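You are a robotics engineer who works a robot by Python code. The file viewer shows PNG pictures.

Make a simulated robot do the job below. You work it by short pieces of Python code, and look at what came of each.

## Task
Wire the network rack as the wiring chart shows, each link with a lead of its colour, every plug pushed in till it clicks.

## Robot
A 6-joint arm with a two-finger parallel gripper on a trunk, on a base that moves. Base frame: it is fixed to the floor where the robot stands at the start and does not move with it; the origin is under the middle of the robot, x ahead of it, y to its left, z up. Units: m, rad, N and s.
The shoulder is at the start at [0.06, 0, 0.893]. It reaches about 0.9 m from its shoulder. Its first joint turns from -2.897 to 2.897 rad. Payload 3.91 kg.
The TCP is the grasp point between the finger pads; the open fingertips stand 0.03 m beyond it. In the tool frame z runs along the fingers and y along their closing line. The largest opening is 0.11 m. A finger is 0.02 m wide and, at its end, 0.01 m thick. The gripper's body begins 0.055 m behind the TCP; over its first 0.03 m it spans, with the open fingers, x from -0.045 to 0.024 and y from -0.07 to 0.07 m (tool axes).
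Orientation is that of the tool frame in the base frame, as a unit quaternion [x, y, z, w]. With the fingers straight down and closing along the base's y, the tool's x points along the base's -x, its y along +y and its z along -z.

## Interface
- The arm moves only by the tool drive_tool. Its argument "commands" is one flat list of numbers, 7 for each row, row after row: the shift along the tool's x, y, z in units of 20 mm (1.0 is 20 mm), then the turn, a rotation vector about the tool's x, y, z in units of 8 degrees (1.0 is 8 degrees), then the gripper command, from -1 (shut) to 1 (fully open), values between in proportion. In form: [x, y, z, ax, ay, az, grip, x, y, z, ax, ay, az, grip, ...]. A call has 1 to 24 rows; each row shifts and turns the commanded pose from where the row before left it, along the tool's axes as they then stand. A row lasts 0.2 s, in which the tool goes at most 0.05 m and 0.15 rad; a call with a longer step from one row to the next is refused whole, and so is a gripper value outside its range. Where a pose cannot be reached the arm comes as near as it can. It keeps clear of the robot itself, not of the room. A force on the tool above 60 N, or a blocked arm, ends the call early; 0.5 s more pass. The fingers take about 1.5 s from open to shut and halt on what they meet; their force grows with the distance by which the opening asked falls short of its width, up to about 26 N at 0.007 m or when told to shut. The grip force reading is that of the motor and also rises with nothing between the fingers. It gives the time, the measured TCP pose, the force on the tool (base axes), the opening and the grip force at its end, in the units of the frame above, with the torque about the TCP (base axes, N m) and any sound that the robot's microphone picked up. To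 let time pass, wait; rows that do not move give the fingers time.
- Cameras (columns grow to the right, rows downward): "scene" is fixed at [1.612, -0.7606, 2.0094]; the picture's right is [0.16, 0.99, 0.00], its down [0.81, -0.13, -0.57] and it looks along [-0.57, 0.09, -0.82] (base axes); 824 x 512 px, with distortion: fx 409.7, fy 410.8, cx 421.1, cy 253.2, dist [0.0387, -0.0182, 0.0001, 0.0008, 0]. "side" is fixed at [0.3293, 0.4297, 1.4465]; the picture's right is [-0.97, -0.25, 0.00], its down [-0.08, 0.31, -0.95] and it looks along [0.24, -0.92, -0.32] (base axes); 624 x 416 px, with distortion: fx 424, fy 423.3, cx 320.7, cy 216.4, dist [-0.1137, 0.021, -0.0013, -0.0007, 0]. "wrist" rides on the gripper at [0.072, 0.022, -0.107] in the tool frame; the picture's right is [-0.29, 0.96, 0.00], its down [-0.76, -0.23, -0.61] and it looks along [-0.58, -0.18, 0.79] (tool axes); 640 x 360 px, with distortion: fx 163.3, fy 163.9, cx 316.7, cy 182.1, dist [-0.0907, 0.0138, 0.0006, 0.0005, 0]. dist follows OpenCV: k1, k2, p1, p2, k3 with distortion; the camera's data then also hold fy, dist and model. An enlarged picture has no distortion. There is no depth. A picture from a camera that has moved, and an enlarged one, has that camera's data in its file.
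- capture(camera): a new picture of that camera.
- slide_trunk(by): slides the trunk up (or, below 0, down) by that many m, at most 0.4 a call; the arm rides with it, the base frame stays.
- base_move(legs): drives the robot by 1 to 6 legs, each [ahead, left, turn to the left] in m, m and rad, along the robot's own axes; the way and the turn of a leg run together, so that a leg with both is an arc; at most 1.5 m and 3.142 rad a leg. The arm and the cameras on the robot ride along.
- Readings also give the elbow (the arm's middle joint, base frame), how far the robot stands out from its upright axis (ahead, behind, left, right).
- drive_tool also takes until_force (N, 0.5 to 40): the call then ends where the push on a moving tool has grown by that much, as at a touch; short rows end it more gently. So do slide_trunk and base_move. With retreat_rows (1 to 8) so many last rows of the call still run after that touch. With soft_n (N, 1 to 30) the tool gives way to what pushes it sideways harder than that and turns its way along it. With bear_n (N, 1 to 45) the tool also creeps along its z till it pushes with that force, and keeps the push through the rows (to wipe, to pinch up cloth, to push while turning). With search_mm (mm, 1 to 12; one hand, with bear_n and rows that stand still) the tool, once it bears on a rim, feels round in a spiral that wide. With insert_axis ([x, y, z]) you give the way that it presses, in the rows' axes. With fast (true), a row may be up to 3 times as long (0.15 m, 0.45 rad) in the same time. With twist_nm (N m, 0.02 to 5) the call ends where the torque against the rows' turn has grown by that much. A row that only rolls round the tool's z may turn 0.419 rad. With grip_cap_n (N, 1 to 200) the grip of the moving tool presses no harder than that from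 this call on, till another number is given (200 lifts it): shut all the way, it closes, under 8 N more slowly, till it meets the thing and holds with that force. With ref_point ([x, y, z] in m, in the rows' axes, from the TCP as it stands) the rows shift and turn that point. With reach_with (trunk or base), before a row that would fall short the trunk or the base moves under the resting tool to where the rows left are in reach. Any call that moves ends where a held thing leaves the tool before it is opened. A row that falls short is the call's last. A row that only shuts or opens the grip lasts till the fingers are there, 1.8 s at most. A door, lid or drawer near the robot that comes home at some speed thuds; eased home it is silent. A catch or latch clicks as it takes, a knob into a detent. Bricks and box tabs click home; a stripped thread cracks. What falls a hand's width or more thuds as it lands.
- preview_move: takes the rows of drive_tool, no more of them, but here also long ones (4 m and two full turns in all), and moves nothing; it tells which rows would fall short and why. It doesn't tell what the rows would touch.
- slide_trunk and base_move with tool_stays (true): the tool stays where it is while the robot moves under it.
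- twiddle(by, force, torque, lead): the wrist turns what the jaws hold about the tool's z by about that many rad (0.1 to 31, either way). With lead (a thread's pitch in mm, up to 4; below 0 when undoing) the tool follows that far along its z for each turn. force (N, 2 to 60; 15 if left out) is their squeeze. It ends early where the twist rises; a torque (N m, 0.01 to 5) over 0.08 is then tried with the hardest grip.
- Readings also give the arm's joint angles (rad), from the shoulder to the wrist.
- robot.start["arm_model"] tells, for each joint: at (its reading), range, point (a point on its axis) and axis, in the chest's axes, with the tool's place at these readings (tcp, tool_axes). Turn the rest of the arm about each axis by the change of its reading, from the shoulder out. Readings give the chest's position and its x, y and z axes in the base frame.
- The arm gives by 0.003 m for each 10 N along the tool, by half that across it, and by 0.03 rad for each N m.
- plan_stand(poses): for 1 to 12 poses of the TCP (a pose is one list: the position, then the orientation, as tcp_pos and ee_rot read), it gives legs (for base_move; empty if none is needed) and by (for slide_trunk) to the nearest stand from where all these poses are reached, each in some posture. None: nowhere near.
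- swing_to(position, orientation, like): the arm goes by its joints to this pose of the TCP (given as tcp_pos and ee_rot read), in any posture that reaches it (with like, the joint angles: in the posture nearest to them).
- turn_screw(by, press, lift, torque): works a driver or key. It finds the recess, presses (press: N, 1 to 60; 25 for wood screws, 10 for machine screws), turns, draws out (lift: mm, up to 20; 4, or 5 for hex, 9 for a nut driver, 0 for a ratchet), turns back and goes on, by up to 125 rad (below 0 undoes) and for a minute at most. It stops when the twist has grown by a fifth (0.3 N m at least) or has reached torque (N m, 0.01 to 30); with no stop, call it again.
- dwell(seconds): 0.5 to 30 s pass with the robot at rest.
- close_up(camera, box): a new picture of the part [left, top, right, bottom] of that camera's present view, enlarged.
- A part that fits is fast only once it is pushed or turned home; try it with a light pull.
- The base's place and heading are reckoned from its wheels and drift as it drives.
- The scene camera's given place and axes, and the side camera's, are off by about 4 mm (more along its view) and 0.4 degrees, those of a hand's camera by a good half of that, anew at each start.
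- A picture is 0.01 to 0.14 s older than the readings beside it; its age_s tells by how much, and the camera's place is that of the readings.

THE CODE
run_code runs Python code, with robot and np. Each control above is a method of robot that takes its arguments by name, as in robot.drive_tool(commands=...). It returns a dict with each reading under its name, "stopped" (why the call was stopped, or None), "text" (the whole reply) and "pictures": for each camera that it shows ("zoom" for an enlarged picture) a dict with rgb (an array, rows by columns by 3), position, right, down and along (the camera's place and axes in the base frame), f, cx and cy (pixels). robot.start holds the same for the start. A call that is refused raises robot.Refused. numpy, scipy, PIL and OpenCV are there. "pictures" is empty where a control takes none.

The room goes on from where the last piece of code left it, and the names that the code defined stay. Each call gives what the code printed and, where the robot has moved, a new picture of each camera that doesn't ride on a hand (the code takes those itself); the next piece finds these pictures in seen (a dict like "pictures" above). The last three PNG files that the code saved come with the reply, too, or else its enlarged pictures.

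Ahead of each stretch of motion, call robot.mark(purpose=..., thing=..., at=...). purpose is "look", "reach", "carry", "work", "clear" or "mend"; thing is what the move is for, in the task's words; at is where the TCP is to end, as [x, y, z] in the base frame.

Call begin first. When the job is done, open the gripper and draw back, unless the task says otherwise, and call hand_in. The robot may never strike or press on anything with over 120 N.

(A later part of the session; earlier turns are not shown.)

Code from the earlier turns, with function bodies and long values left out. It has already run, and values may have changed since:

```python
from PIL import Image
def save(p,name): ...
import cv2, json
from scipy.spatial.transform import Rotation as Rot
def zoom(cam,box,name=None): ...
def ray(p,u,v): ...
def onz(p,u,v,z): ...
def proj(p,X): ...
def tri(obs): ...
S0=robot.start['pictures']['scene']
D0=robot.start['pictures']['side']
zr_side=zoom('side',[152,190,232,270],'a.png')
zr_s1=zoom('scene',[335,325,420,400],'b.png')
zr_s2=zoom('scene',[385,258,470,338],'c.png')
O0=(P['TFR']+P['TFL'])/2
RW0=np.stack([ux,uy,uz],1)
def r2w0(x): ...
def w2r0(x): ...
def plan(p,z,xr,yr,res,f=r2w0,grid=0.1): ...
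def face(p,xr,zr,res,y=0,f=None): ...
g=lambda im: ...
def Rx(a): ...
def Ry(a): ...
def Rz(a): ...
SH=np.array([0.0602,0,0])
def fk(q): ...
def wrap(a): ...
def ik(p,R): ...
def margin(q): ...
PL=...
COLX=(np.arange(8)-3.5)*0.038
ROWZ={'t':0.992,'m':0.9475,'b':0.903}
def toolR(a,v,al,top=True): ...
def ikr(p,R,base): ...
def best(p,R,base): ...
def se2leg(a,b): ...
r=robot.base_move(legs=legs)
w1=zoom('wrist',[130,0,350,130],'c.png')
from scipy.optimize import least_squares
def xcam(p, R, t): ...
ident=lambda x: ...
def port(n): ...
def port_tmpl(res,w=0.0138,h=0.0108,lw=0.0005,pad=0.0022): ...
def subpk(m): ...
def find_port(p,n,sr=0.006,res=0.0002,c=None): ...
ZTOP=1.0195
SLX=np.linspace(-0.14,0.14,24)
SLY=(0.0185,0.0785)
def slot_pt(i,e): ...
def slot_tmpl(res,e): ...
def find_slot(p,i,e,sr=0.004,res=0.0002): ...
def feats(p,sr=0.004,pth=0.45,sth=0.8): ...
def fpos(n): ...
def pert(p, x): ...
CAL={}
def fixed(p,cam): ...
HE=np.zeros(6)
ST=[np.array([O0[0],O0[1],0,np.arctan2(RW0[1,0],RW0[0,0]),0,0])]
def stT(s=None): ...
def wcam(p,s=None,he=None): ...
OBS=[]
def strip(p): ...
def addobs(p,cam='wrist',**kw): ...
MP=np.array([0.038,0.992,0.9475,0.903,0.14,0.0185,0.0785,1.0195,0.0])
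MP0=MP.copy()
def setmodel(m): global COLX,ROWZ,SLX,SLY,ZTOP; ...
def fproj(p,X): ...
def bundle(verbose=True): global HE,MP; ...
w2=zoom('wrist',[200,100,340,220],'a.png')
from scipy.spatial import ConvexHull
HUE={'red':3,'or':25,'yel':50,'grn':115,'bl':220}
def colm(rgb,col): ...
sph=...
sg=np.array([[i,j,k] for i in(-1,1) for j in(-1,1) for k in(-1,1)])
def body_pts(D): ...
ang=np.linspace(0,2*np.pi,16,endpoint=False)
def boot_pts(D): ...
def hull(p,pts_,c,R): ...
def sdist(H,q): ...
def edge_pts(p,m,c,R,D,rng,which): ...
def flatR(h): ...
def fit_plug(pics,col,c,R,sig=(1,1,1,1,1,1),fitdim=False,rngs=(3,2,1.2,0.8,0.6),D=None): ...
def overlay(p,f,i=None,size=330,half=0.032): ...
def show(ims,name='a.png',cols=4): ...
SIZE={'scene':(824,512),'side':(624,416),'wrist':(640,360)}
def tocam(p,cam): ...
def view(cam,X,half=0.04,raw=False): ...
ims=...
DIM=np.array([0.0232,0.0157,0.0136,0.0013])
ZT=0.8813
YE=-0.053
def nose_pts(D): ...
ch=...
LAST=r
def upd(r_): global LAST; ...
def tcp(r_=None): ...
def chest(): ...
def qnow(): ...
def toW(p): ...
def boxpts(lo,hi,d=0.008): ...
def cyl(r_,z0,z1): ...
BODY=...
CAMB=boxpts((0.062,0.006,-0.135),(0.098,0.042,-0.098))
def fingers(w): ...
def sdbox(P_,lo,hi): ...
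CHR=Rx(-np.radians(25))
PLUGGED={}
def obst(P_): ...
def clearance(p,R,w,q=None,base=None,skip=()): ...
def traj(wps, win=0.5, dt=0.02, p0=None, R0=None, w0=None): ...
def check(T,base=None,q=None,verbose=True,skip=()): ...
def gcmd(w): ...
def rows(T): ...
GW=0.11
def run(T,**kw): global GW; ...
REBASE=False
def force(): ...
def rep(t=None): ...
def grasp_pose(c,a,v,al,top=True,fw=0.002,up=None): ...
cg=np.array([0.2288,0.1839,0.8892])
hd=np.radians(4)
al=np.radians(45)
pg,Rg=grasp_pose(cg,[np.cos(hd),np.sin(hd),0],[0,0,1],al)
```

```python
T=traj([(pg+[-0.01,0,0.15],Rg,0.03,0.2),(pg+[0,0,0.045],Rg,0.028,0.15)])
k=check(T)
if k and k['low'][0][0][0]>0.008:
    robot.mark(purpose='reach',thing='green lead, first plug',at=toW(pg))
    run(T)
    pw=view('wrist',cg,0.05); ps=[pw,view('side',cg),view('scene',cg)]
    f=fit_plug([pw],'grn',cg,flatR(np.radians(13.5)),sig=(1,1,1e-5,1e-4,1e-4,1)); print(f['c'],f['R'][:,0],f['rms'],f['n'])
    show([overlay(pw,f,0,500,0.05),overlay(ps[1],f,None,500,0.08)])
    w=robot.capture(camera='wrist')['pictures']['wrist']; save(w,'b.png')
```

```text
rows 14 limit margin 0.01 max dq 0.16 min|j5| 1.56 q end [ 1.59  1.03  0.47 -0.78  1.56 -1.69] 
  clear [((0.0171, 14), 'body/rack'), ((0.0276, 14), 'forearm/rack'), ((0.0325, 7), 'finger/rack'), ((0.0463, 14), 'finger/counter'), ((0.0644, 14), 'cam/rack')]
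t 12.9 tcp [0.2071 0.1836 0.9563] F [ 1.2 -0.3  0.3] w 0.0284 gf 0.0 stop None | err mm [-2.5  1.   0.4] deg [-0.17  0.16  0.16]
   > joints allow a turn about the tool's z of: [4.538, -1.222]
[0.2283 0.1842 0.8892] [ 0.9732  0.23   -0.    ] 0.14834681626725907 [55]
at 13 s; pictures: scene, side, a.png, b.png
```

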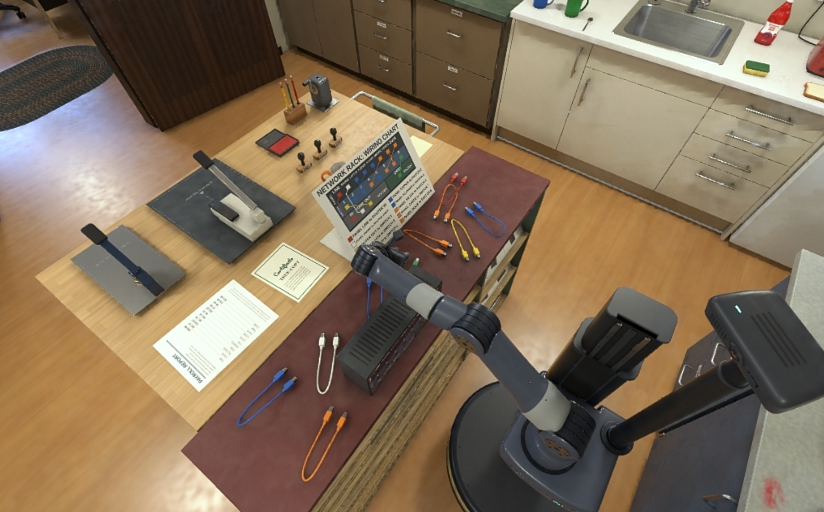

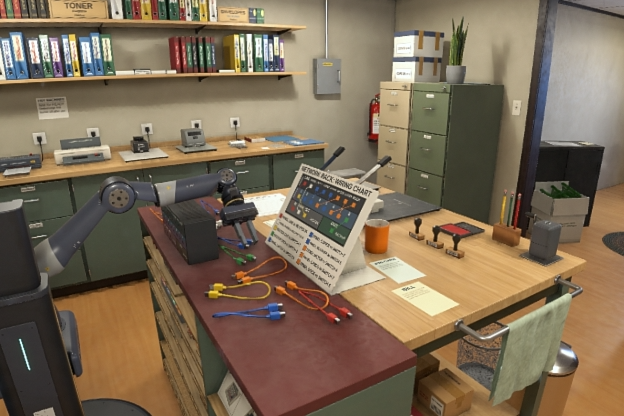

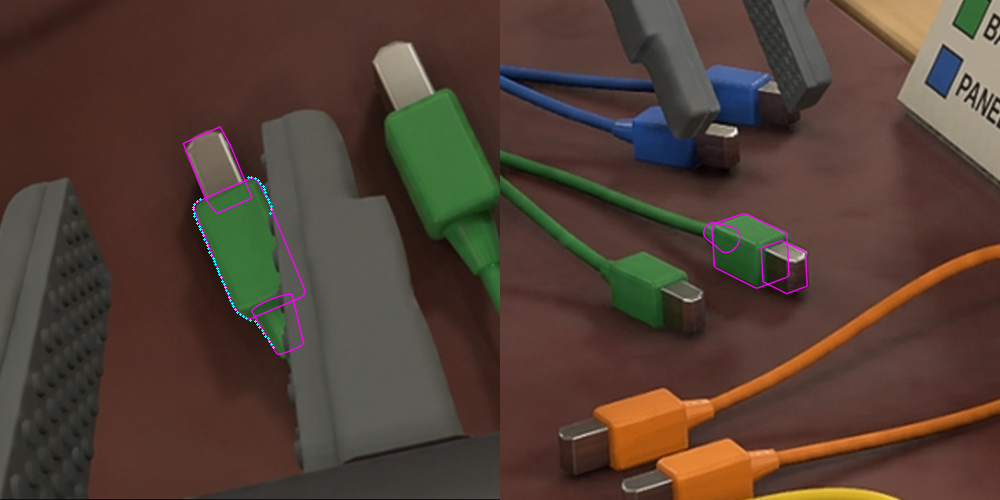

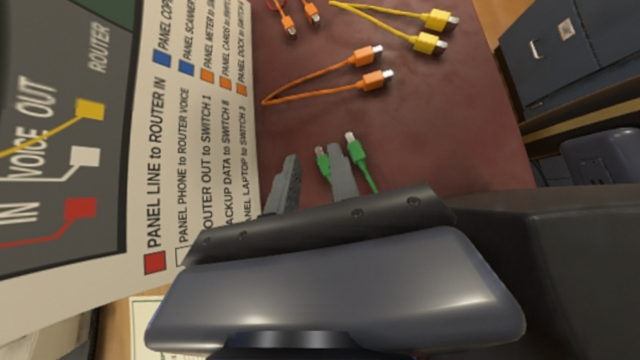

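```python
def drawbox(im,p,lo,hi,pos,R,col=(255,0,255)):
    C=np.array([[x,y,z] for x in(lo[0],hi[0]) for y in(lo[1],hi[1]) for z in(lo[2],hi[2])]); uv=fproj(p,C@R.T+pos)
    for i in range(8):
        for b in(1,2,4):
            if not i&b: cv2.line(im,tuple(np.round(uv[i]*16).astype(int).tolist()),tuple(np.round(uv[i|b]*16).astype(int).tolist()),col,1,cv2.LINE_AA,4)
def fing_ov(cam,half=0.035):
    p,R=tcp(); v=view(cam,p+R[:,2]*0.015,half); im=v['rgb'].copy(); w=LAST['gripper_width']
    for s in(1,-1): drawbox(im,v,(-0.01,s*w/2,0.0),(0.01,s*(w/2+0.01),0.03),p,R)
    return im
Image.fromarray(cv2.resize(fing_ov('side'),None,fx=1.6,fy=1.6)).save('a.png');Image.fromarray(cv2.resize(fing_ov('wrist'),None,fx=1.6,fy=1.6)).save('b.png')
print(LAST['text'])
```

```text
time: 12.9
tcp_pos: [0.8994, -0.7149, 0.9554]
ee_rot: [0.302, 0.874, 0.126, -0.36]
contact_force: [-0.7, 1.0, 0.3]
wrist_torque: [0.02, 0.0, -0.05]
gripper_width: 0.0284
grip_force: 0.0
joint angles: [1.59, 1.03, 0.0, 0.463, -0.778, 1.564, -1.689]
elbow: [1.2438, -0.5597, 1.1036]
joints allow a turn about the tool's z of: [4.538, -1.222]
trunk travel left (down, up): [-0.333, 0.257]
robot x, y, heading: [1.4048, -0.3018, -0.739]
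stands out: [0.296, 0.296, 0.296, 0.699]
chest position: [1.4043, -0.3029, 0.8932]
chest axes: [[0.7397, -0.6729, 0.0004], [0.6729, 0.7397, 0.0011], [-0.001, -0.0006, 1.0]]
at 13 s; pictures: a.png, b.png
```

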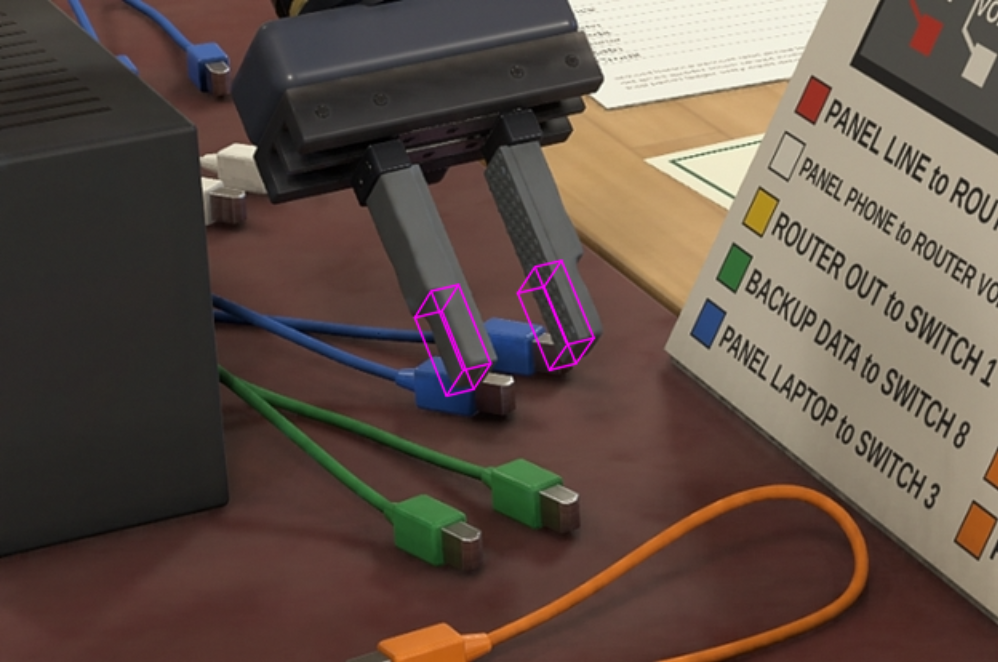

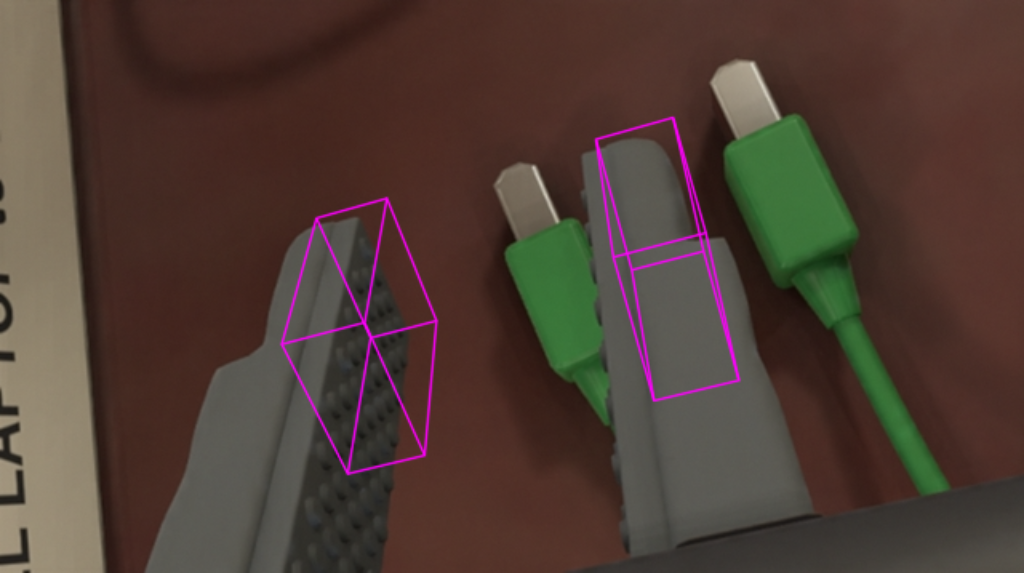

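```python
p,R=tcp(); va=view('side',p+R[:,2]*0.022,0.01); vb=view('wrist',p+R[:,2]*0.025,0.018)
Image.fromarray(cv2.resize(g(va['rgb'][100:316,150:474]),None,fx=3,fy=3,interpolation=cv2.INTER_CUBIC)).save('a.png');Image.fromarray(cv2.resize(g(vb['rgb']),None,fx=1.6,fy=1.6,interpolation=cv2.INTER_CUBIC)).save('b.png')
```

```text
at 13 s; pictures: a.png, b.png
```

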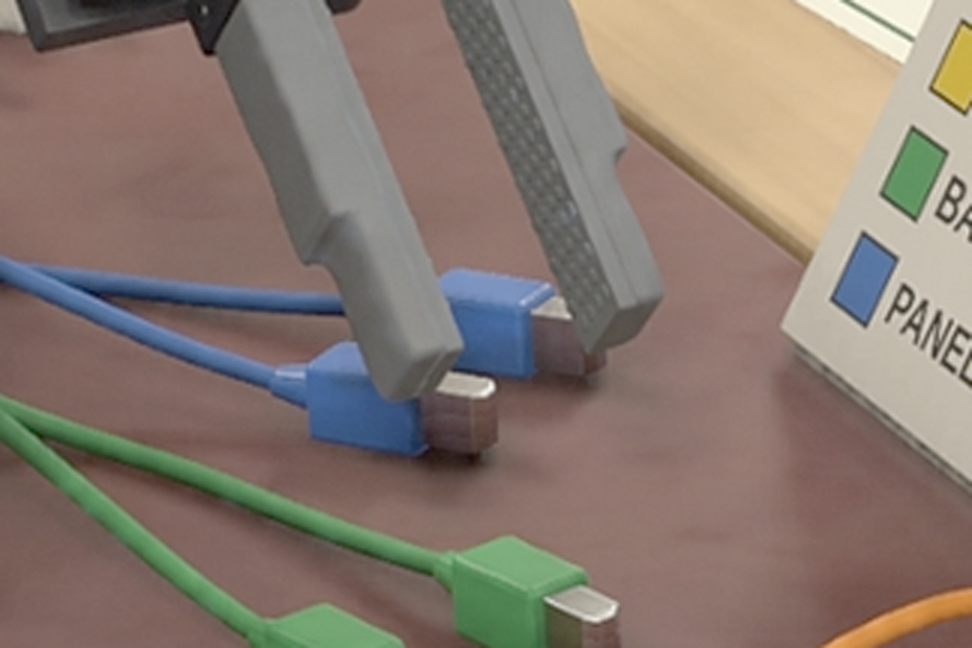

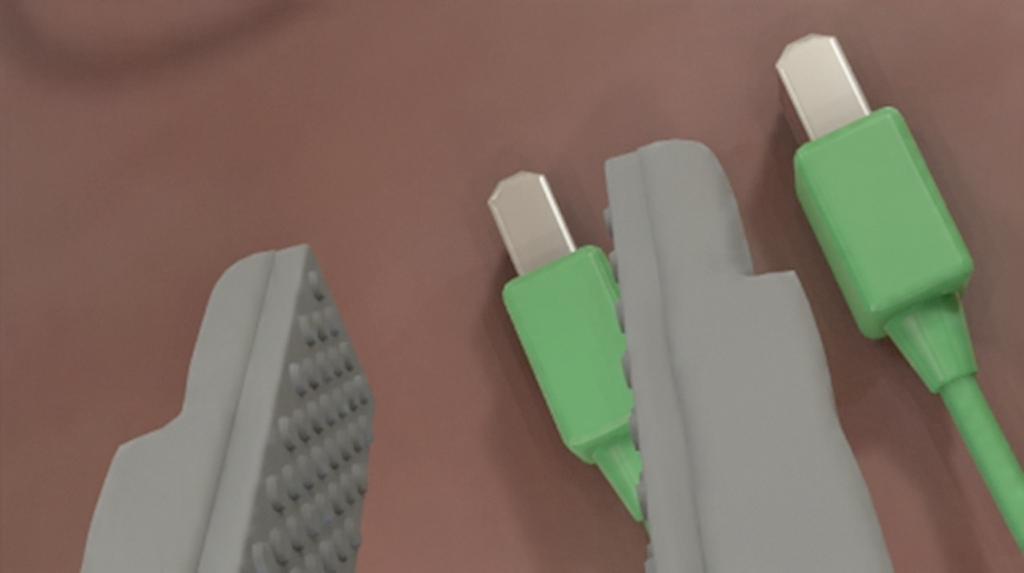

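```python
for nm,a,b in [('-y,+x',(616,308),(306,244)),('-y,-x',(592,352),(373,402)),('+y,+x',(463,346),(605,161))]:
    X,e=tri([(va,(a[0]-1)/3+150,(a[1]-1)/3+100),(vb,(b[0]-.3)/1.6,(b[1]-.3)/1.6)]); print(nm,R.T@(X-p)*1000,e)
    o,d=ray(vb,(b[0]-.3)/1.6,(b[1]-.3)/1.6); o=R.T@(o-p);d=R.T@d; print('   at z=30',(o+d*(0.03-o[2])/d[2])*1000)
```

```text
-y,+x [  9.2031 -18.6611  28.5712] [array([-0.3,  0.1]), array([-1.1, -0.1])]
   at z=30 [  8.4665 -18.9182  30.    ]
-y,-x [-10.0418 -19.4713  28.5815] [array([-1.8,  0.7]), array([-5.9, -0.8])]
   at z=30 [-11.3433 -18.9732  30.    ]
+y,+x [ 9.2366 11.6478 28.6125] [array([-0.9,  0.2]), array([-3.2, -0.5])]
   at z=30 [ 8.3812 11.9989 30.    ]
at 13 s; pictures: none, as the robot has not moved
```

```python
Rt=Rot.from_quat(LAST['ee_rot']).as_matrix(); FCAM=xcam(strip(vb['raw']),Rt,np.array(LAST['tcp_pos']))
FUV=(np.array([[306,244],[373,402],[605,161]])-.3)/1.6; FX=np.array([[0.0096,-0.01515,0.0295],[-0.0096,-0.01515,0.0295],[0.0096,0.01515,0.0295]])
def bundle(verbose=True,only_last=False):
    global HE,MP
    n=len(ST); x0=np.concatenate([HE,CAL['scene'],CAL['side'],MP]+ST); free=np.arange(len(x0))
    if only_last: free=free[-6:]
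    obs=[o for o in OBS if not only_last or (o[0]=='wrist' and o[2]==n-1)]
    def res_(y,split=False):
        x=x0.copy(); x[free]=y; setmodel(x[18:27]); out=[]
        for cam,p,si,F in obs:
            q=wcam(p,x[27+6*si:33+6*si],x[:6]) if cam=='wrist' else pert(xcam(p,RW0,O0),x[6:12] if cam=='scene' else x[12:18])
            X=np.array([fpos(f[0]) for f in F]); uv=np.array([f[1] for f in F]); d=np.linalg.norm(X-q['position'],axis=1)[:,None]
            out.append(((fproj(q,X)-uv)*d/p['f']/0.0002/max(1,np.sqrt(len(F)/6))).ravel())
        if split: return out
        pr=[((fproj(pert(FCAM,x[:6]),FX)-FUV)*0.15/FCAM['f']/0.0004).ravel(),x[:3]/0.003,x[3:6]/0.004,x[6:9]/0.005,x[9:12]/0.007,x[12:15]/0.005,x[15:18]/0.007,(x[18:27]-MP0)/np.array([.001,.003,.00001,.003,.003,.003,.003,.003,.002])]
        for si in range(n): s=x[27+6*si:33+6*si]; pr+=[s[4:6]/0.001,[s[2]/0.005],(s[:4]-ST[si][:4])/0.05]
        for si in range(1,n): pr+=[[(x[29+6*si]-x[29+6*(si-1)])/0.0005]]
        return np.concatenate(out+pr)
    s=least_squares(res_,x0[free],loss='soft_l1',f_scale=2,x_scale=1e-3,max_nfev=15); x=x0.copy(); x[free]=s.x
    HE=x[:6]; CAL['scene']=x[6:12]; CAL['side']=x[12:18]; MP=x[18:27]
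    for si in range(n): ST[si]=x[27+6*si:33+6*si]
    o=res_(s.x,True)
    if verbose: print('HE',HE,'MP',np.round(MP,5),'\nST',ST[-1],'rms mm',[round(float(np.sqrt(np.mean(a**2))*0.2*max(1,np.sqrt(len(a)/12))),2) for a in o][-10:])
bundle()
pw=view('wrist',cg,0.04); f=fit_plug([pw],'grn',cg,flatR(np.radians(13.5)),sig=(1,1,1e-5,1e-4,1e-4,1)); print(f['c'],f['R'][:,0],f['rms'],f['n'])
pg,Rg=grasp_pose(f['c'],[np.cos(hd),np.sin(hd),0],[0,0,1],al)
T=traj([(pg+[0,0,0.012],Rg,0.028,0.06),(pg,Rg,0.028,0.02)],win=0.3); check(T)
run(T,until_force=6)
show([cv2.resize(fing_ov('side'),(640,426))[33:393],fing_ov('wrist')],cols=2)
```

```text
HE [ 0.0028 -0.0018  0.0007 -0.0012  0.0007  0.0001] MP [0.0381 0.9917 0.9475 0.9031 0.1403 0.0202 0.0806 1.0198 0.0001] 
ST [ 1.1781 -0.7163 -0.0026  2.4028 -0.     -0.0001] rms mm [0.05, 0.06, 0.07, 0.08, 0.09]
[0.2299 0.1843 0.8892] [ 0.9738  0.2276 -0.    ] 0.11586612591613416 [55]
rows 8 limit margin 0.43 max dq 0.04 min|j5| 1.46 q end [ 1.6   1.04  0.6  -0.79  1.46 -1.59] 
  clear [((-0.0082, 8), 'forearm/rack'), ((0.0013, 8), 'finger/counter'), ((0.0175, 8), 'body/rack'), ((0.0359, 8), 'body/counter'), ((0.041, 8), 'cam/rack')]
t 15.3 tcp [0.2127 0.1807 0.9119] F [0.2 0.1 2. ] w 0.0283 gf 0.0 stop None | err mm [ 2.  -2.2  1.1] deg [ 0.07 -0.29  0.03]
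   > joints allow a turn about the tool's z of: [4.538, -1.396]
Traceback (most recent call last):
  File "code24", line 29, in <module>
    show([cv2.resize(fing_ov('side'),(640,426))[33:393],fing_ov('wrist')],cols=2)
    ~~~~^^^^^^^^^^^^^^^^^^^^^^^^^^^^^^^^^^^^^^^^^^^^^^^^^^^^^^^^^^^^^^^^^^^^^^^^^
  File "code18", line 63, in show
    Image.fromarray(np.vstack([np.hstack(ims[i:i+cols]) for i in range(0,len(ims),cols)])).save(name)
                               ~~~~~~~~~^^^^^^^^^^^^^^^
ValueError: all the input array dimensions except for the concatenation axis must match exactly, but along dimension 0, the array at index 0 has size 360 and the array at index 1 has size 358
at 15 s; pictures: scene, side, 063_zoom.png, 065_zoom.png, 067_zoom.png
```

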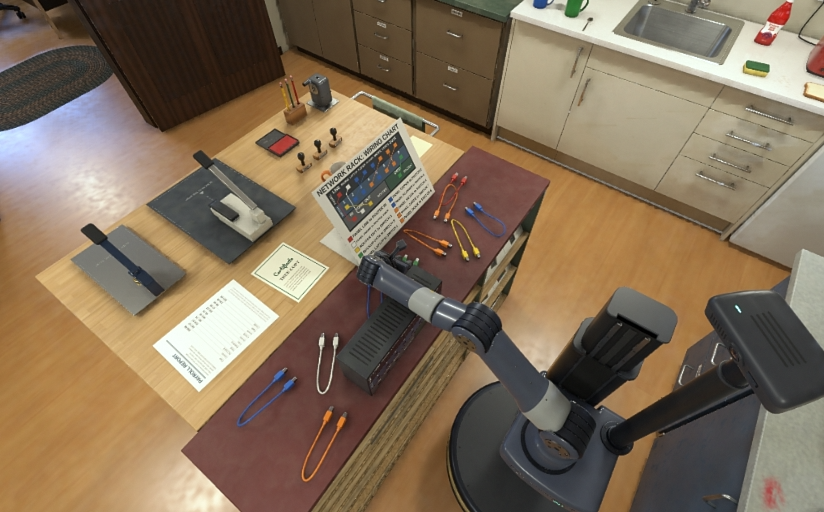

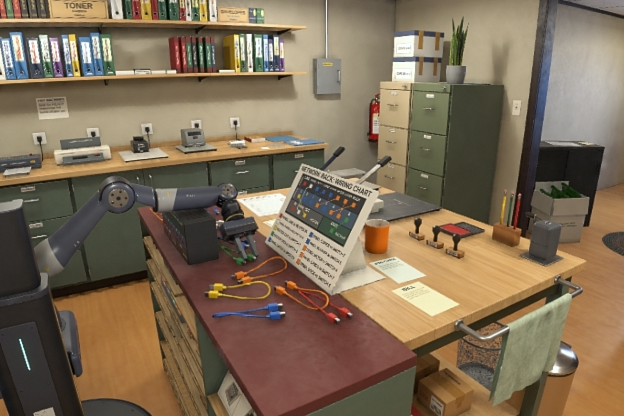

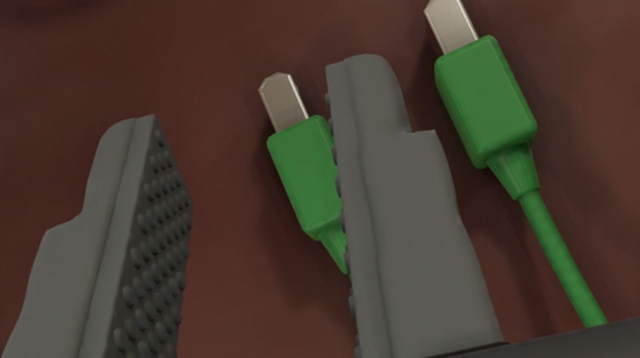

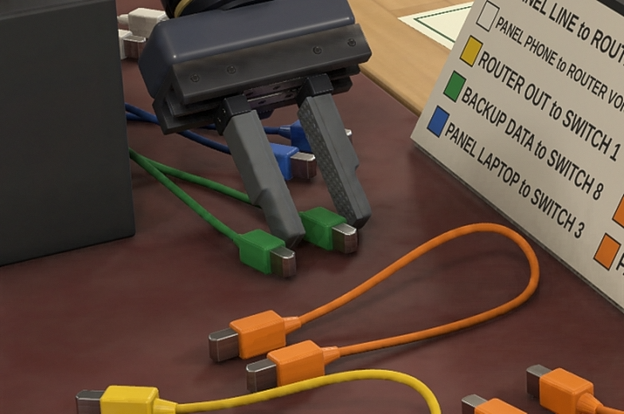

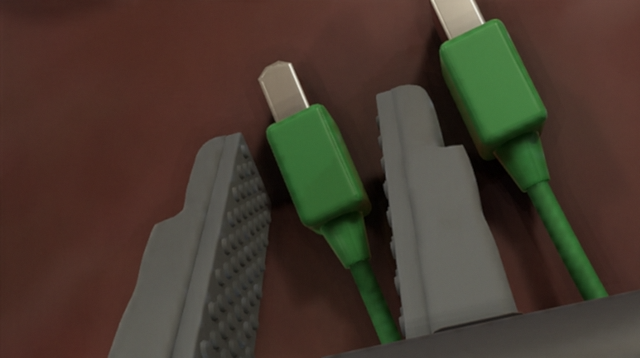

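```python
va=view('side',[0.06,0.08,1.03],0.08); save(va,'a.png')
print(LAST['text'])
b=chest(); _,_,e,wr,_=fk(qnow()); B=Rz(b[2]); t=np.array([b[0],b[1],b[3]]); print(B@e+t,B@wr+t)
vb=view('scene',[0.06,0.08,1.03],0.15); save(vb,'b.png')
```

```text
time: 15.3
tcp_pos: [0.8991, -0.7067, 0.9093]
ee_rot: [0.303, 0.872, 0.126, -0.364]
contact_force: [-0.2, 0.1, 2.0]
wrist_torque: [0.01, 0.02, 0.01]
gripper_width: 0.0283
grip_force: 0.0
joint angles: [1.599, 1.025, 0.0, 0.618, -0.792, 1.45, -1.587]
elbow: [1.2438, -0.5585, 1.1082]
joints allow a turn about the tool's z of: [4.538, -1.396]
trunk travel left (down, up): [-0.333, 0.257]
robot x, y, heading: [1.4048, -0.3018, -0.739]
stands out: [0.296, 0.296, 0.296, 0.694]
chest position: [1.4043, -0.3029, 0.8933]
chest axes: [[0.7397, -0.6729, 0.0003], [0.6729, 0.7397, 0.0011], [-0.001, -0.0006, 1.0]]
[ 0.0591 -0.1626  1.1106] [0.0683 0.1702 1.0566]
at 15 s; pictures: a.png, b.png
```

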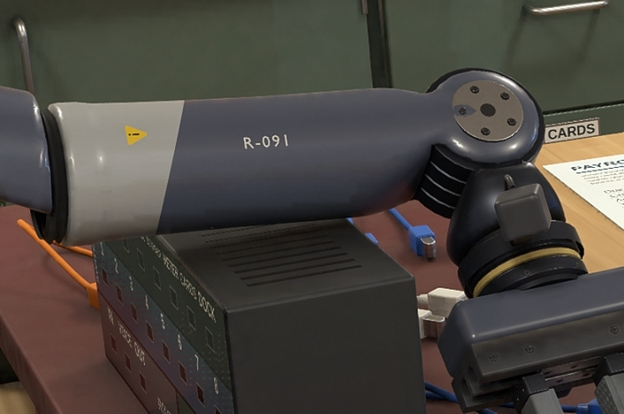

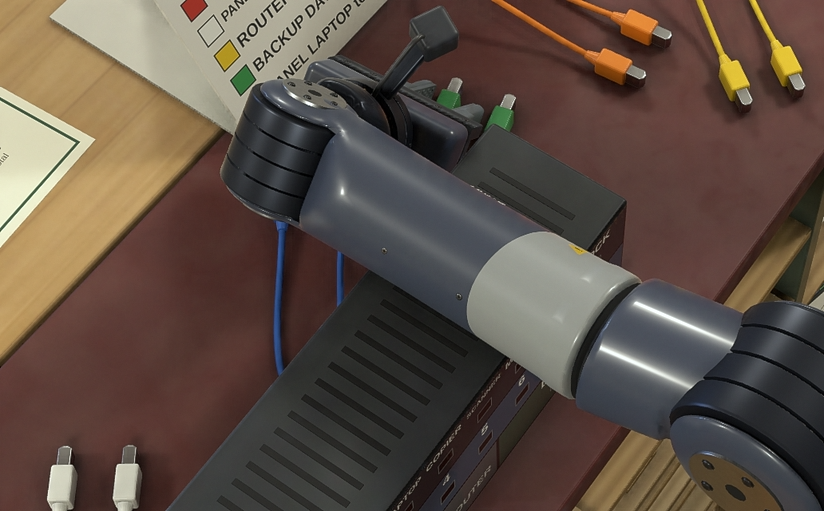

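```python
def clearance(p,R,w,q=None,base=None,skip=()):
    parts={'finger':(fingers(w)@R.T+p,0),'body':(BODY@R.T+p,0),'cam':(CAMB@R.T+p,0)}
    if q is not None:
        _,_,e,wr,R3=fk(q); B=Rz(base[2]); t=np.array([base[0],base[1],base[3]]); e2=B@(e+R3[:,0]*0.03)+t; e=B@e+t; wr=B@wr+t; s=B@SH+t
        parts['forearm']=(np.linspace(e2,wr,30),0.045); parts['upper']=(np.linspace(s,e,10),0.07)
    out={}
    for k,(P_,rad) in parts.items():
        for o,d in obst(P_).items():
            if o not in skip: out[k+'/'+o]=float(d.min()-rad)
    return out
def show(ims,name='a.png',cols=4):
    ims=list(ims); H=max(i.shape[0] for i in ims);W=max(i.shape[1] for i in ims); ims=[np.pad(i,((0,H-i.shape[0]),(0,W-i.shape[1]),(0,0))) for i in ims]
    while len(ims)%cols and len(ims)>cols: ims.append(np.zeros_like(ims[0]))
    Image.fromarray(np.vstack([np.hstack(ims[i:i+cols]) for i in range(0,len(ims),cols)])).save(name)
def grip(w,n=1):
    global GW
    upd(robot.drive_tool(commands=[0,0,0,0,0,0,gcmd(w)]*n)); GW=w; rep()
grip(0,3)
pw=view('wrist',cg,0.04); ps=view('side',cg); p,R=tcp()
f=fit_plug([pw,ps],'grn',[0.2299,0.182,0.8892],flatR(hd),sig=(1,1,1,0.1,0.1,0.1),rngs=(2,1.2,.8,.6)); print(f['c'],f['R'].T,f['rms'],f['n'],R.T@(f['c']-p),R.T@f['R'])
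show([overlay(pw,f,0,500,0.04),overlay(ps,f,1,500,0.04)])
```

```text
t 16.5 tcp [0.2133 0.1806 0.9108] F [-0.7 -0.7  2.3] w 0.0130 gf 25.6 stop None
   > mean force: [0.25, -0.22, 2.71]
   > joints allow a turn about the tool's z of: [4.538, -1.396]
[0.2299 0.1827 0.8897] [[ 0.9972  0.0747 -0.    ]
 [ 0.0075 -0.0992  0.995 ]
 [ 0.0743 -0.9923 -0.0994]] 0.24501703598366642 [56, 48] [-0.0032 -0.0009  0.0267] [[ 0.7033  0.7076 -0.0687]
 [-0.0027  0.0993  0.9951]
 [ 0.7109 -0.6996  0.0717]]
at 17 s; pictures: scene, side, a.png
```

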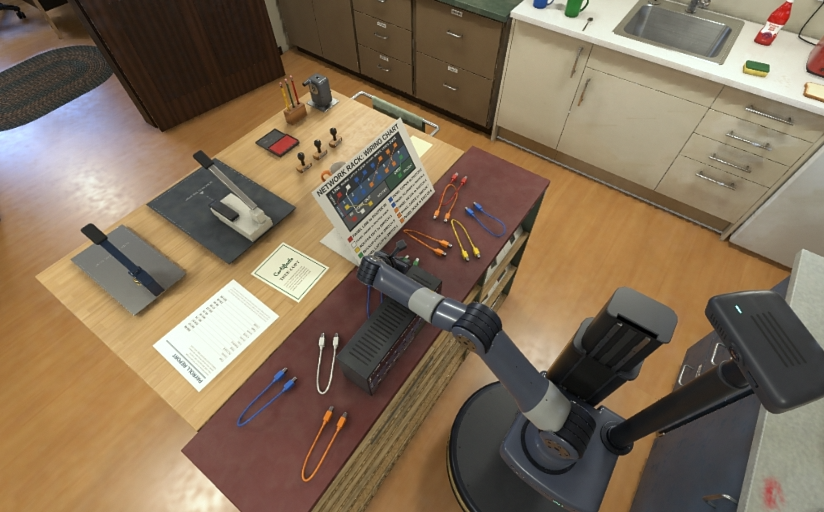

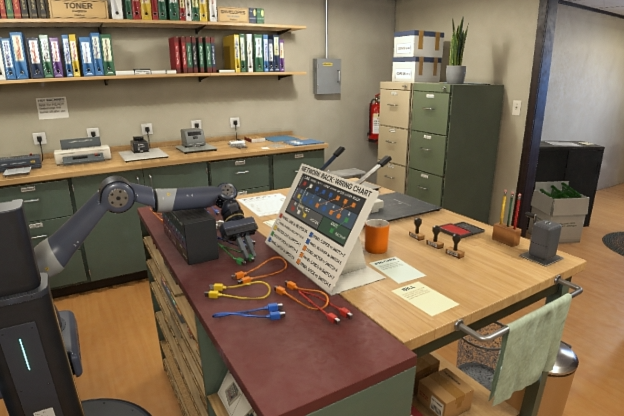

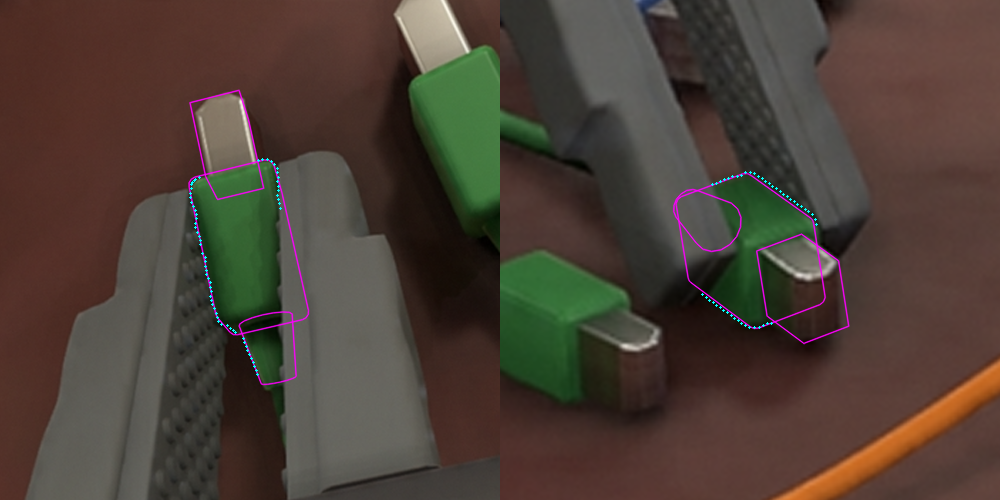

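```python
CMD=[np.array(toW(pg))+stT()[0]@np.array([0.0025,-0.001,-0.0004]),stT()[0]@Rg]
def cmdpose(): R,t=stT(); return R.T@(CMD[0]-t),R.T@CMD[1]
def slerp(A,B,s): return A@Rot.from_rotvec(Rot.from_matrix(A.T@B).as_rotvec()*s).as_matrix()
def safe(k,tol=0.004,ok=('finger/counter',)):
    return bool(k) and k['margin']>0.02 and k['dq']<0.45 and all(v[0]>=(-0.001 if n in ok or v[1]==0 else tol) for n,v in k['worst'].items())
pi_,Ri=grasp_pose(port('m8')+[0,-0.0126,0],[0,1,0],[-1,0,0],al)
p0,R0=tcp()
T=traj([(p0+[0.005,0,0.08],R0,0,0.12),([0.215,0.12,1.06],slerp(R0,Ri,0.15),0,0.18),([0.20,0.0,1.07],slerp(R0,Ri,0.5),0,0.18)])
k=check(T)
if safe(k,-0.004):
    robot.mark(purpose='carry',thing='green lead, first plug to SWITCH 8',at=toW(pi_))
    run(T)
    show([view('side',[0.2,0.08,0.96],0.16)['rgb']],'a.png');show([view('scene',[0.2,0.08,0.96],0.2)['rgb']],'b.png')
    save(robot.capture(camera='wrist')['pictures']['wrist'],'c.png')
```

```text
rows 14 limit margin 0.43 max dq 0.15 min|j5| 1.33 q end [ 1.47  0.34  1.53 -1.38  1.33 -2.08] 
  clear [((-0.0045, 0), 'forearm/rack'), ((0.0013, 0), 'finger/counter'), ((0.0087, 5), 'body/rack'), ((0.0355, 0), 'body/counter'), ((0.0377, 13), 'finger/rack')]
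at 17 s; pictures: none, as the robot has not moved
```

```python
print({n:v for n,v in k['worst'].items() if v[0]<0.02})
robot.mark(purpose='carry',thing='green lead, first plug to SWITCH 8',at=toW(pi_))
run(T)
show([view('side',[0.2,0.08,0.96],0.16)['rgb']],'a.png');show([view('scene',[0.2,0.08,0.96],0.2)['rgb']],'b.png')
save(robot.capture(camera='wrist')['pictures']['wrist'],'c.png')
```

```text
{'finger/counter': (0.0013, 0), 'body/rack': (0.0087, 5), 'forearm/rack': (-0.0045, 0)}
t 20.3 tcp [0.2015 0.0011 1.0698] F [-0.9  0.7 -0.3] w 0.0129 gf 25.8 stop None | err mm [ 1.5  1.1 -0.2] deg [ 0.12  0.44 -0.34]
   > joints allow a turn about the tool's z of: [5.061, -0.873]
at 20 s; pictures: scene, side, a.png, b.png, c.png
```

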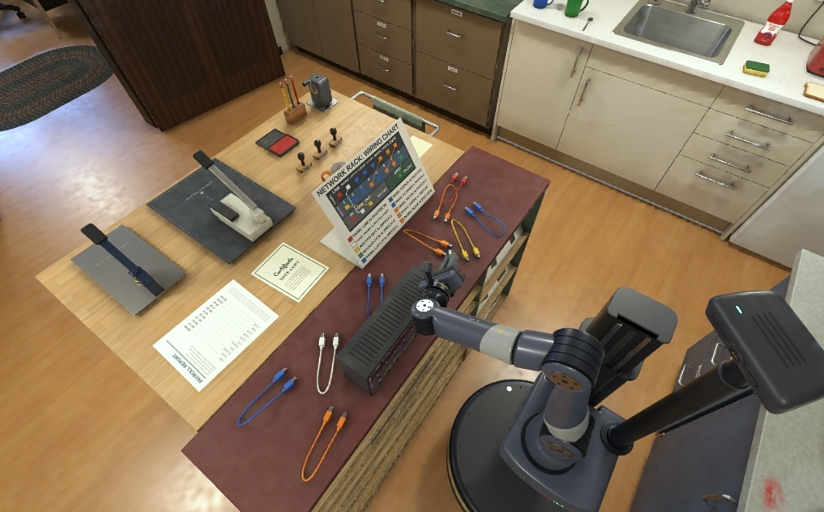

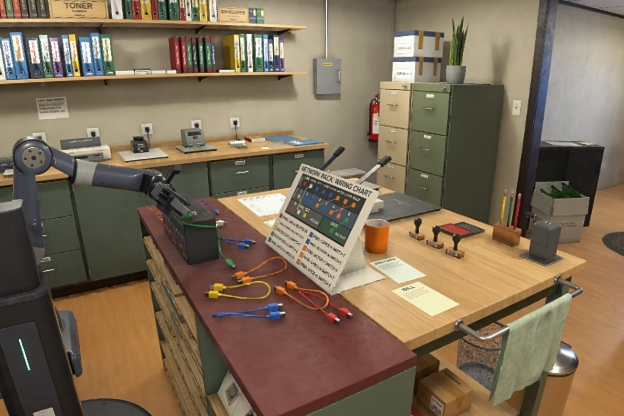

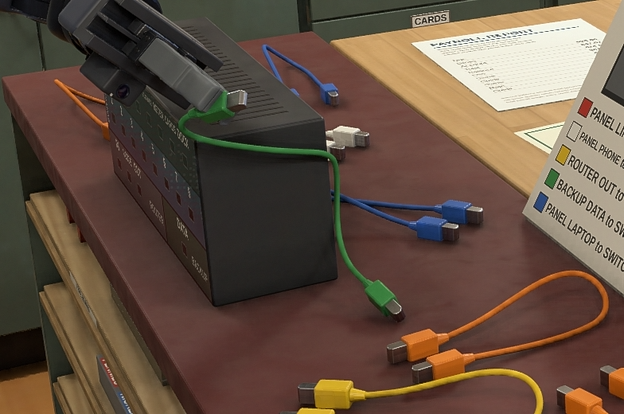

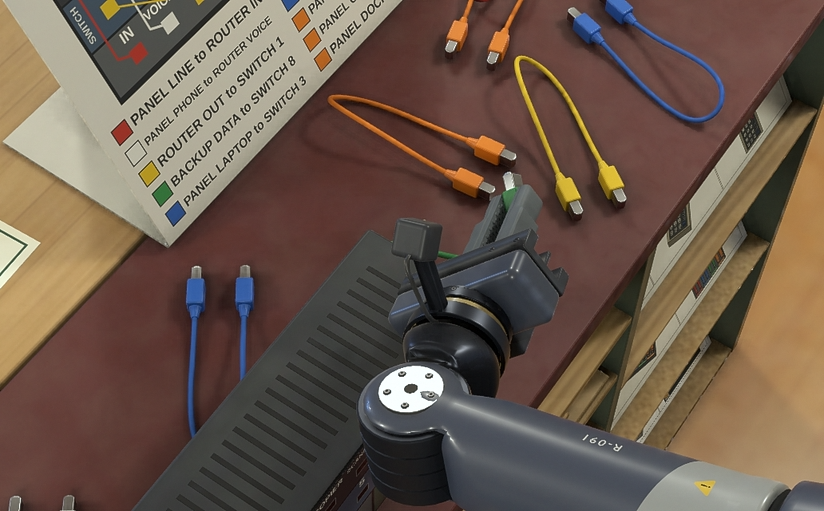

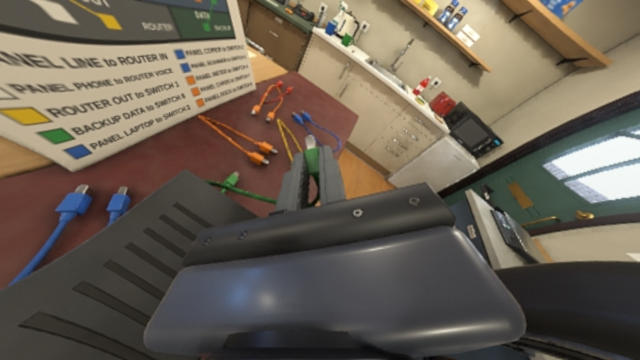

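```python
def run(T,**kw):
    global GW
    T=[(*cmdpose(),0)]+list(T[1:]) if CMD else T
    rs=rows(T); n=int(np.ceil(len(rs)/24)); k=int(np.ceil(len(rs)/n))
    for i in range(0,len(rs),k):
        r_=upd(robot.drive_tool(commands=[float(v) for a in rs[i:i+k] for v in a],**kw))
        if r_['stopped']: break
    GW=T[-1][2]; rep(T[-1]); R,t=stT()
    CMD[:]=[] if (r_['stopped'] or not PERSIST) else [R@T[-1][0]+t,R@T[-1][1]]
    return r_
PERSIST=False; CMD=[]
p0,R0=tcp(); print(pi_)
T=traj([([0.21,-0.05,1.20],slerp(R0,Ri,0.5),0,0.15),([0.19,-0.13,1.19],Ri,0,0.12),([0.125,-0.115,0.99],Ri,0,0.15)],win=0.6)
k=check(T)
if safe(k):
    run(T)
    show([view('side',[0.15,-0.08,0.85],0.22)['rgb']],'a.png');show([view('scene',[0.15,-0.08,0.85],0.2)['rgb']],'b.png')
    save(robot.capture(camera='wrist')['pictures']['wrist'],'c.png')
```

```text
[ 0.1117 -0.0318  0.9475]
rows 19 limit margin -0.00 max dq 0.13 min|j5| 0.87 q end [ 1.23  0.11  2.31 -1.91  1.28 -2.25] 
  clear [((0.0105, 0), 'body/rack'), ((0.0381, 0), 'finger/rack'), ((0.0698, 0), 'forearm/rack'), ((0.0996, 19), 'body/counter'), ((0.1043, 19), 'finger/counter')]
at 20 s; pictures: none, as the robot has not moved
```

```python
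print(k['Qs'].min(0),k['Qs'].max(0))
T=traj([([0.21,-0.05,1.20],slerp(R0,Ri,0.15),0,0.15),([0.19,-0.13,1.19],slerp(R0,Ri,0.4),0,0.12),([0.125,-0.115,0.99],Ri,0,0.15)],win=0.6)
k=check(T)
if safe(k):
    run(T)
    show([view('side',[0.15,-0.08,0.85],0.22)['rgb']],'a.png');show([view('scene',[0.15,-0.08,0.85],0.2)['rgb']],'b.png')
    save(robot.capture(camera='wrist')['pictures']['wrist'],'c.png')
```

```text
[ 1.2288 -0.3166  1.521  -1.9113  0.8713 -3.0046] [ 1.5166  0.346   2.3052 -1.3707  1.3323 -2.0817]
rows 19 limit margin 0.35 max dq 0.09 min|j5| 1.24 q end [ 1.23  0.11  2.31 -1.91  1.28 -2.25] 
  clear [((0.0105, 0), 'body/rack'), ((0.0381, 0), 'finger/rack'), ((0.0698, 0), 'forearm/rack'), ((0.0996, 19), 'body/counter'), ((0.1043, 19), 'finger/counter')]
t 24.5 tcp [ 0.1229 -0.1156  0.9909] F [-1.3  0.5 -0.9] w 0.0129 gf 26.3 stop None | err mm [-2.1 -0.6  0.9] deg [-0.01 -0.4   0.14]
   > joints allow a turn about the tool's z of: [5.236, -0.698]
at 25 s; pictures: scene, side, a.png, b.png, c.png
```

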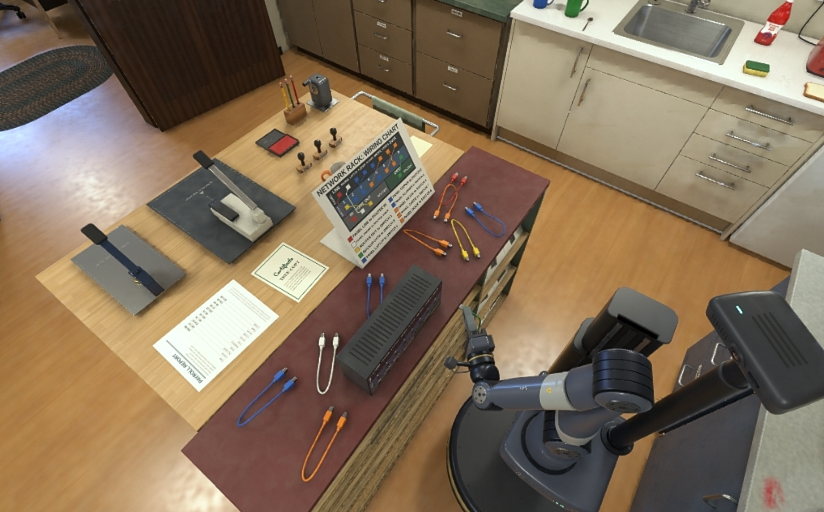

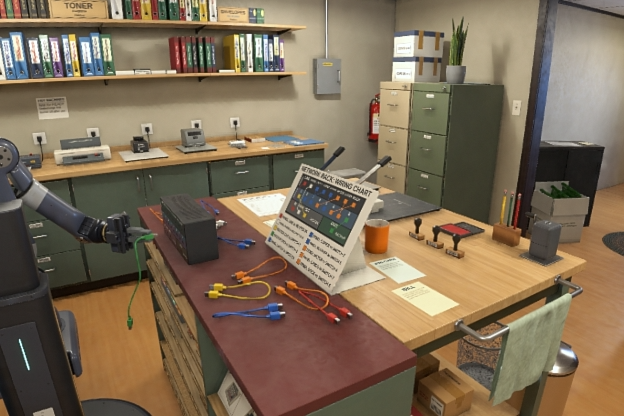

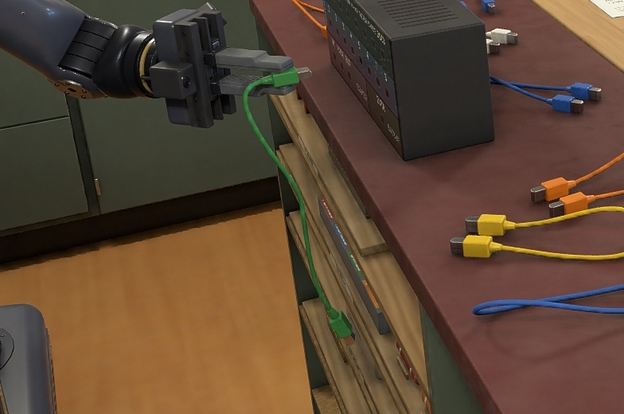

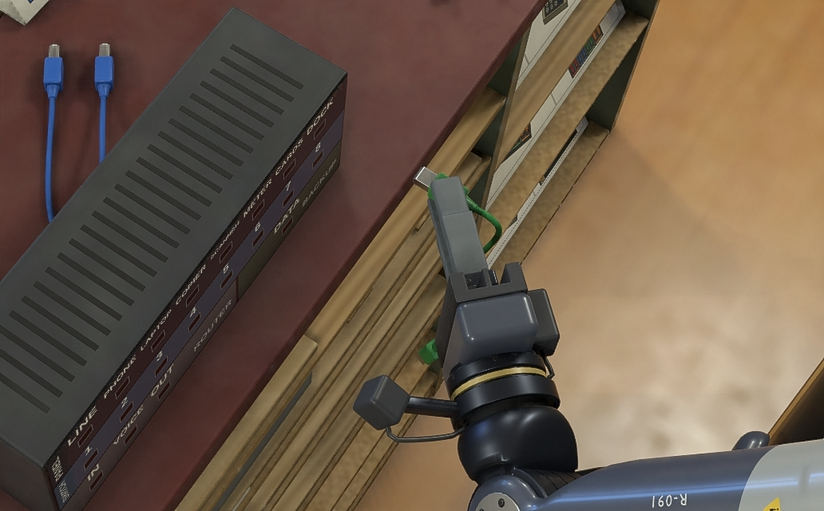

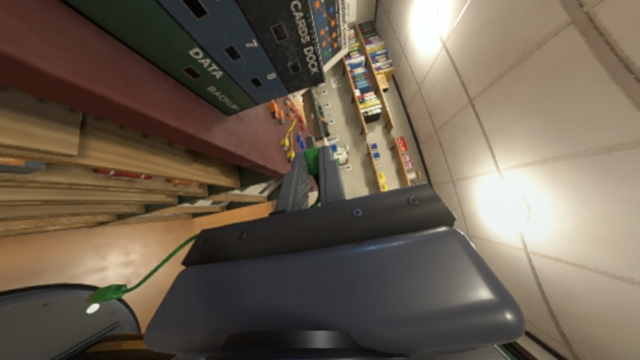

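```python
v1=view('wrist',[0.11,0,0.95],0.06); print(addobs(v1['raw'])); print([(f_[0],round(float(f_[2]),2)) for f_ in OBS[-1][3]]); bundle()
def fing_hulls(p,pos,R,w):
    Hs=[]
    for s in(1,-1):
        for lo,hi in(((-0.0098,w/2,0.005),(0.0098,w/2+0.0105,0.030)),((-0.0115,w/2,-0.06),(0.0115,w/2+0.015,0.007))):
            C=np.array([[x,s*y,z] for x in(lo[0],hi[0]) for y in(lo[1],hi[1]) for z in(lo[2],hi[2])]); Hs.append(hull(p,C,pos,R))
    return Hs
def fit_inhand(pics,col,x0,wide=False,rngs=(2,1.2,0.8,0.6),ysig=0.0005):
    # x: plug centre (tool x,y,z) and angle of its nose from tool z toward tool x
    pos,Rt=tcp(); w=LAST['gripper_width']; ms=[colm(p['rgb'],col).astype('f4') for p in pics]; x0=np.array(x0,float); x=np.r_[x0,np.zeros(3*len(pics))]
    def st(x,i=None):
        a=np.array([np.sin(x[3]),0,np.cos(x[3])]); y=np.array([0,1.,0]); Rp=np.stack([a,y,np.cross(a,y)],1) if wide else np.stack([a,np.cross(y,a),y],1)
        return pos+Rt@x[:3]+(0 if i is None else x[4+3*i:7+3*i]),Rt@Rp
    FH=[fing_hulls(p,pos,Rt,w) for p in pics]; osig=[1e-5 if p['f']/((pos-p['position'])@p['along'])>3500 and np.linalg.norm(p['position']-pos)<0.3 or np.linalg.norm(p['position']-pos)<0.3 else 0.0007 for p in pics]
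    for rng in rngs:
        E=[]
        for i,(p,m) in enumerate(zip(pics,ms)):
            c,R=st(x,i); pxmm=p['f']/((c-p['position'])@p['along'])*0.001; e2=[]
            for k in(0,1):
                e=edge_pts(p,m,c,R,DIM,rng,k)
                if len(e):
                    side=np.sign((p['position']-pos)@Rt[:,1]); near=FH[i][:2] if side>0 else FH[i][2:]
                    e=e[np.min([sdist(H,e) for H in near],0)>0.9*pxmm]
                e2.append(e)
            E.append(e2)
        def res_(x):
            o=[]
            for i,(p,e) in enumerate(zip(pics,E)):
                c,R=st(x,i); pxmm=p['f']/((c-p['position'])@p['along'])*0.001
                for k,f in enumerate((body_pts,boot_pts)):
                    if len(e[k]): o.append(sdist(hull(p,f(DIM),c,R),e[k])/pxmm/(0.25 if k==0 else 0.35))
            return np.concatenate(o+[(x[:4]-x0)/[0.003,ysig,0.003,0.15],x[4:]/np.repeat(osig,3)])
        s=least_squares(res_,x,loss='soft_l1',x_scale=np.r_[[1e-3]*3,0.05,[1e-3]*(3*len(pics))],max_nfev=20); x=s.x
    c,R=st(x); ims=[overlay(p,dict(c=st(x,i)[0],R=R,E=E),i,330,0.03) for i,p in enumerate(pics)]
    print('in hand mm',np.round(x[:3]*1000,2),'deg %.1f'%np.degrees(x[3]),'cam offsets',np.round(x[4:]*1000,1),[len(e[0]) for e in E])
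    return dict(x=x[:4],c=c,R=R,ims=ims,wide=wide)
p,R=tcp(); IH0=[-0.0032,0,0.0267,np.radians(45)]; c=p+R@np.array(IH0[:3])
pics=[view(cm,c,0.03) for cm in('wrist','side','scene')]; IH=fit_inhand(pics,'grn',IH0)
hv=[view(cm,[0.13,-0.14,0.70],0.06) for cm in('side','scene')]
show(IH['ims'],'a.png'); show([v1['rgb']]+[h['rgb'] for h in hv],'b.png',2)
```

```text
(5, array([ 7.7, -4.9]))
[('t7', 0.54), ('m7', 0.57), ('t8', 0.57), ('m8', 0.6), ('b7', 0.56)]
HE [ 0.003  -0.0016  0.0002 -0.0021 -0.0007 -0.0037] MP [0.0379 0.9916 0.9475 0.9035 0.1398 0.02   0.0802 1.0198 0.0001] 
ST [ 1.1776 -0.7164 -0.0008  2.405   0.     -0.0003] rms mm [0.06, 0.06, 0.09, 0.09, 0.09, 0.07]
in hand mm [-1.7   1.16 26.66] deg 46.4 cam offsets [-0.   0.   0.   0.1 -1.8 -0.9 -0.1 -0.6  0.1] [42, 43, 31]
at 30 s; pictures: a.png, b.png
```

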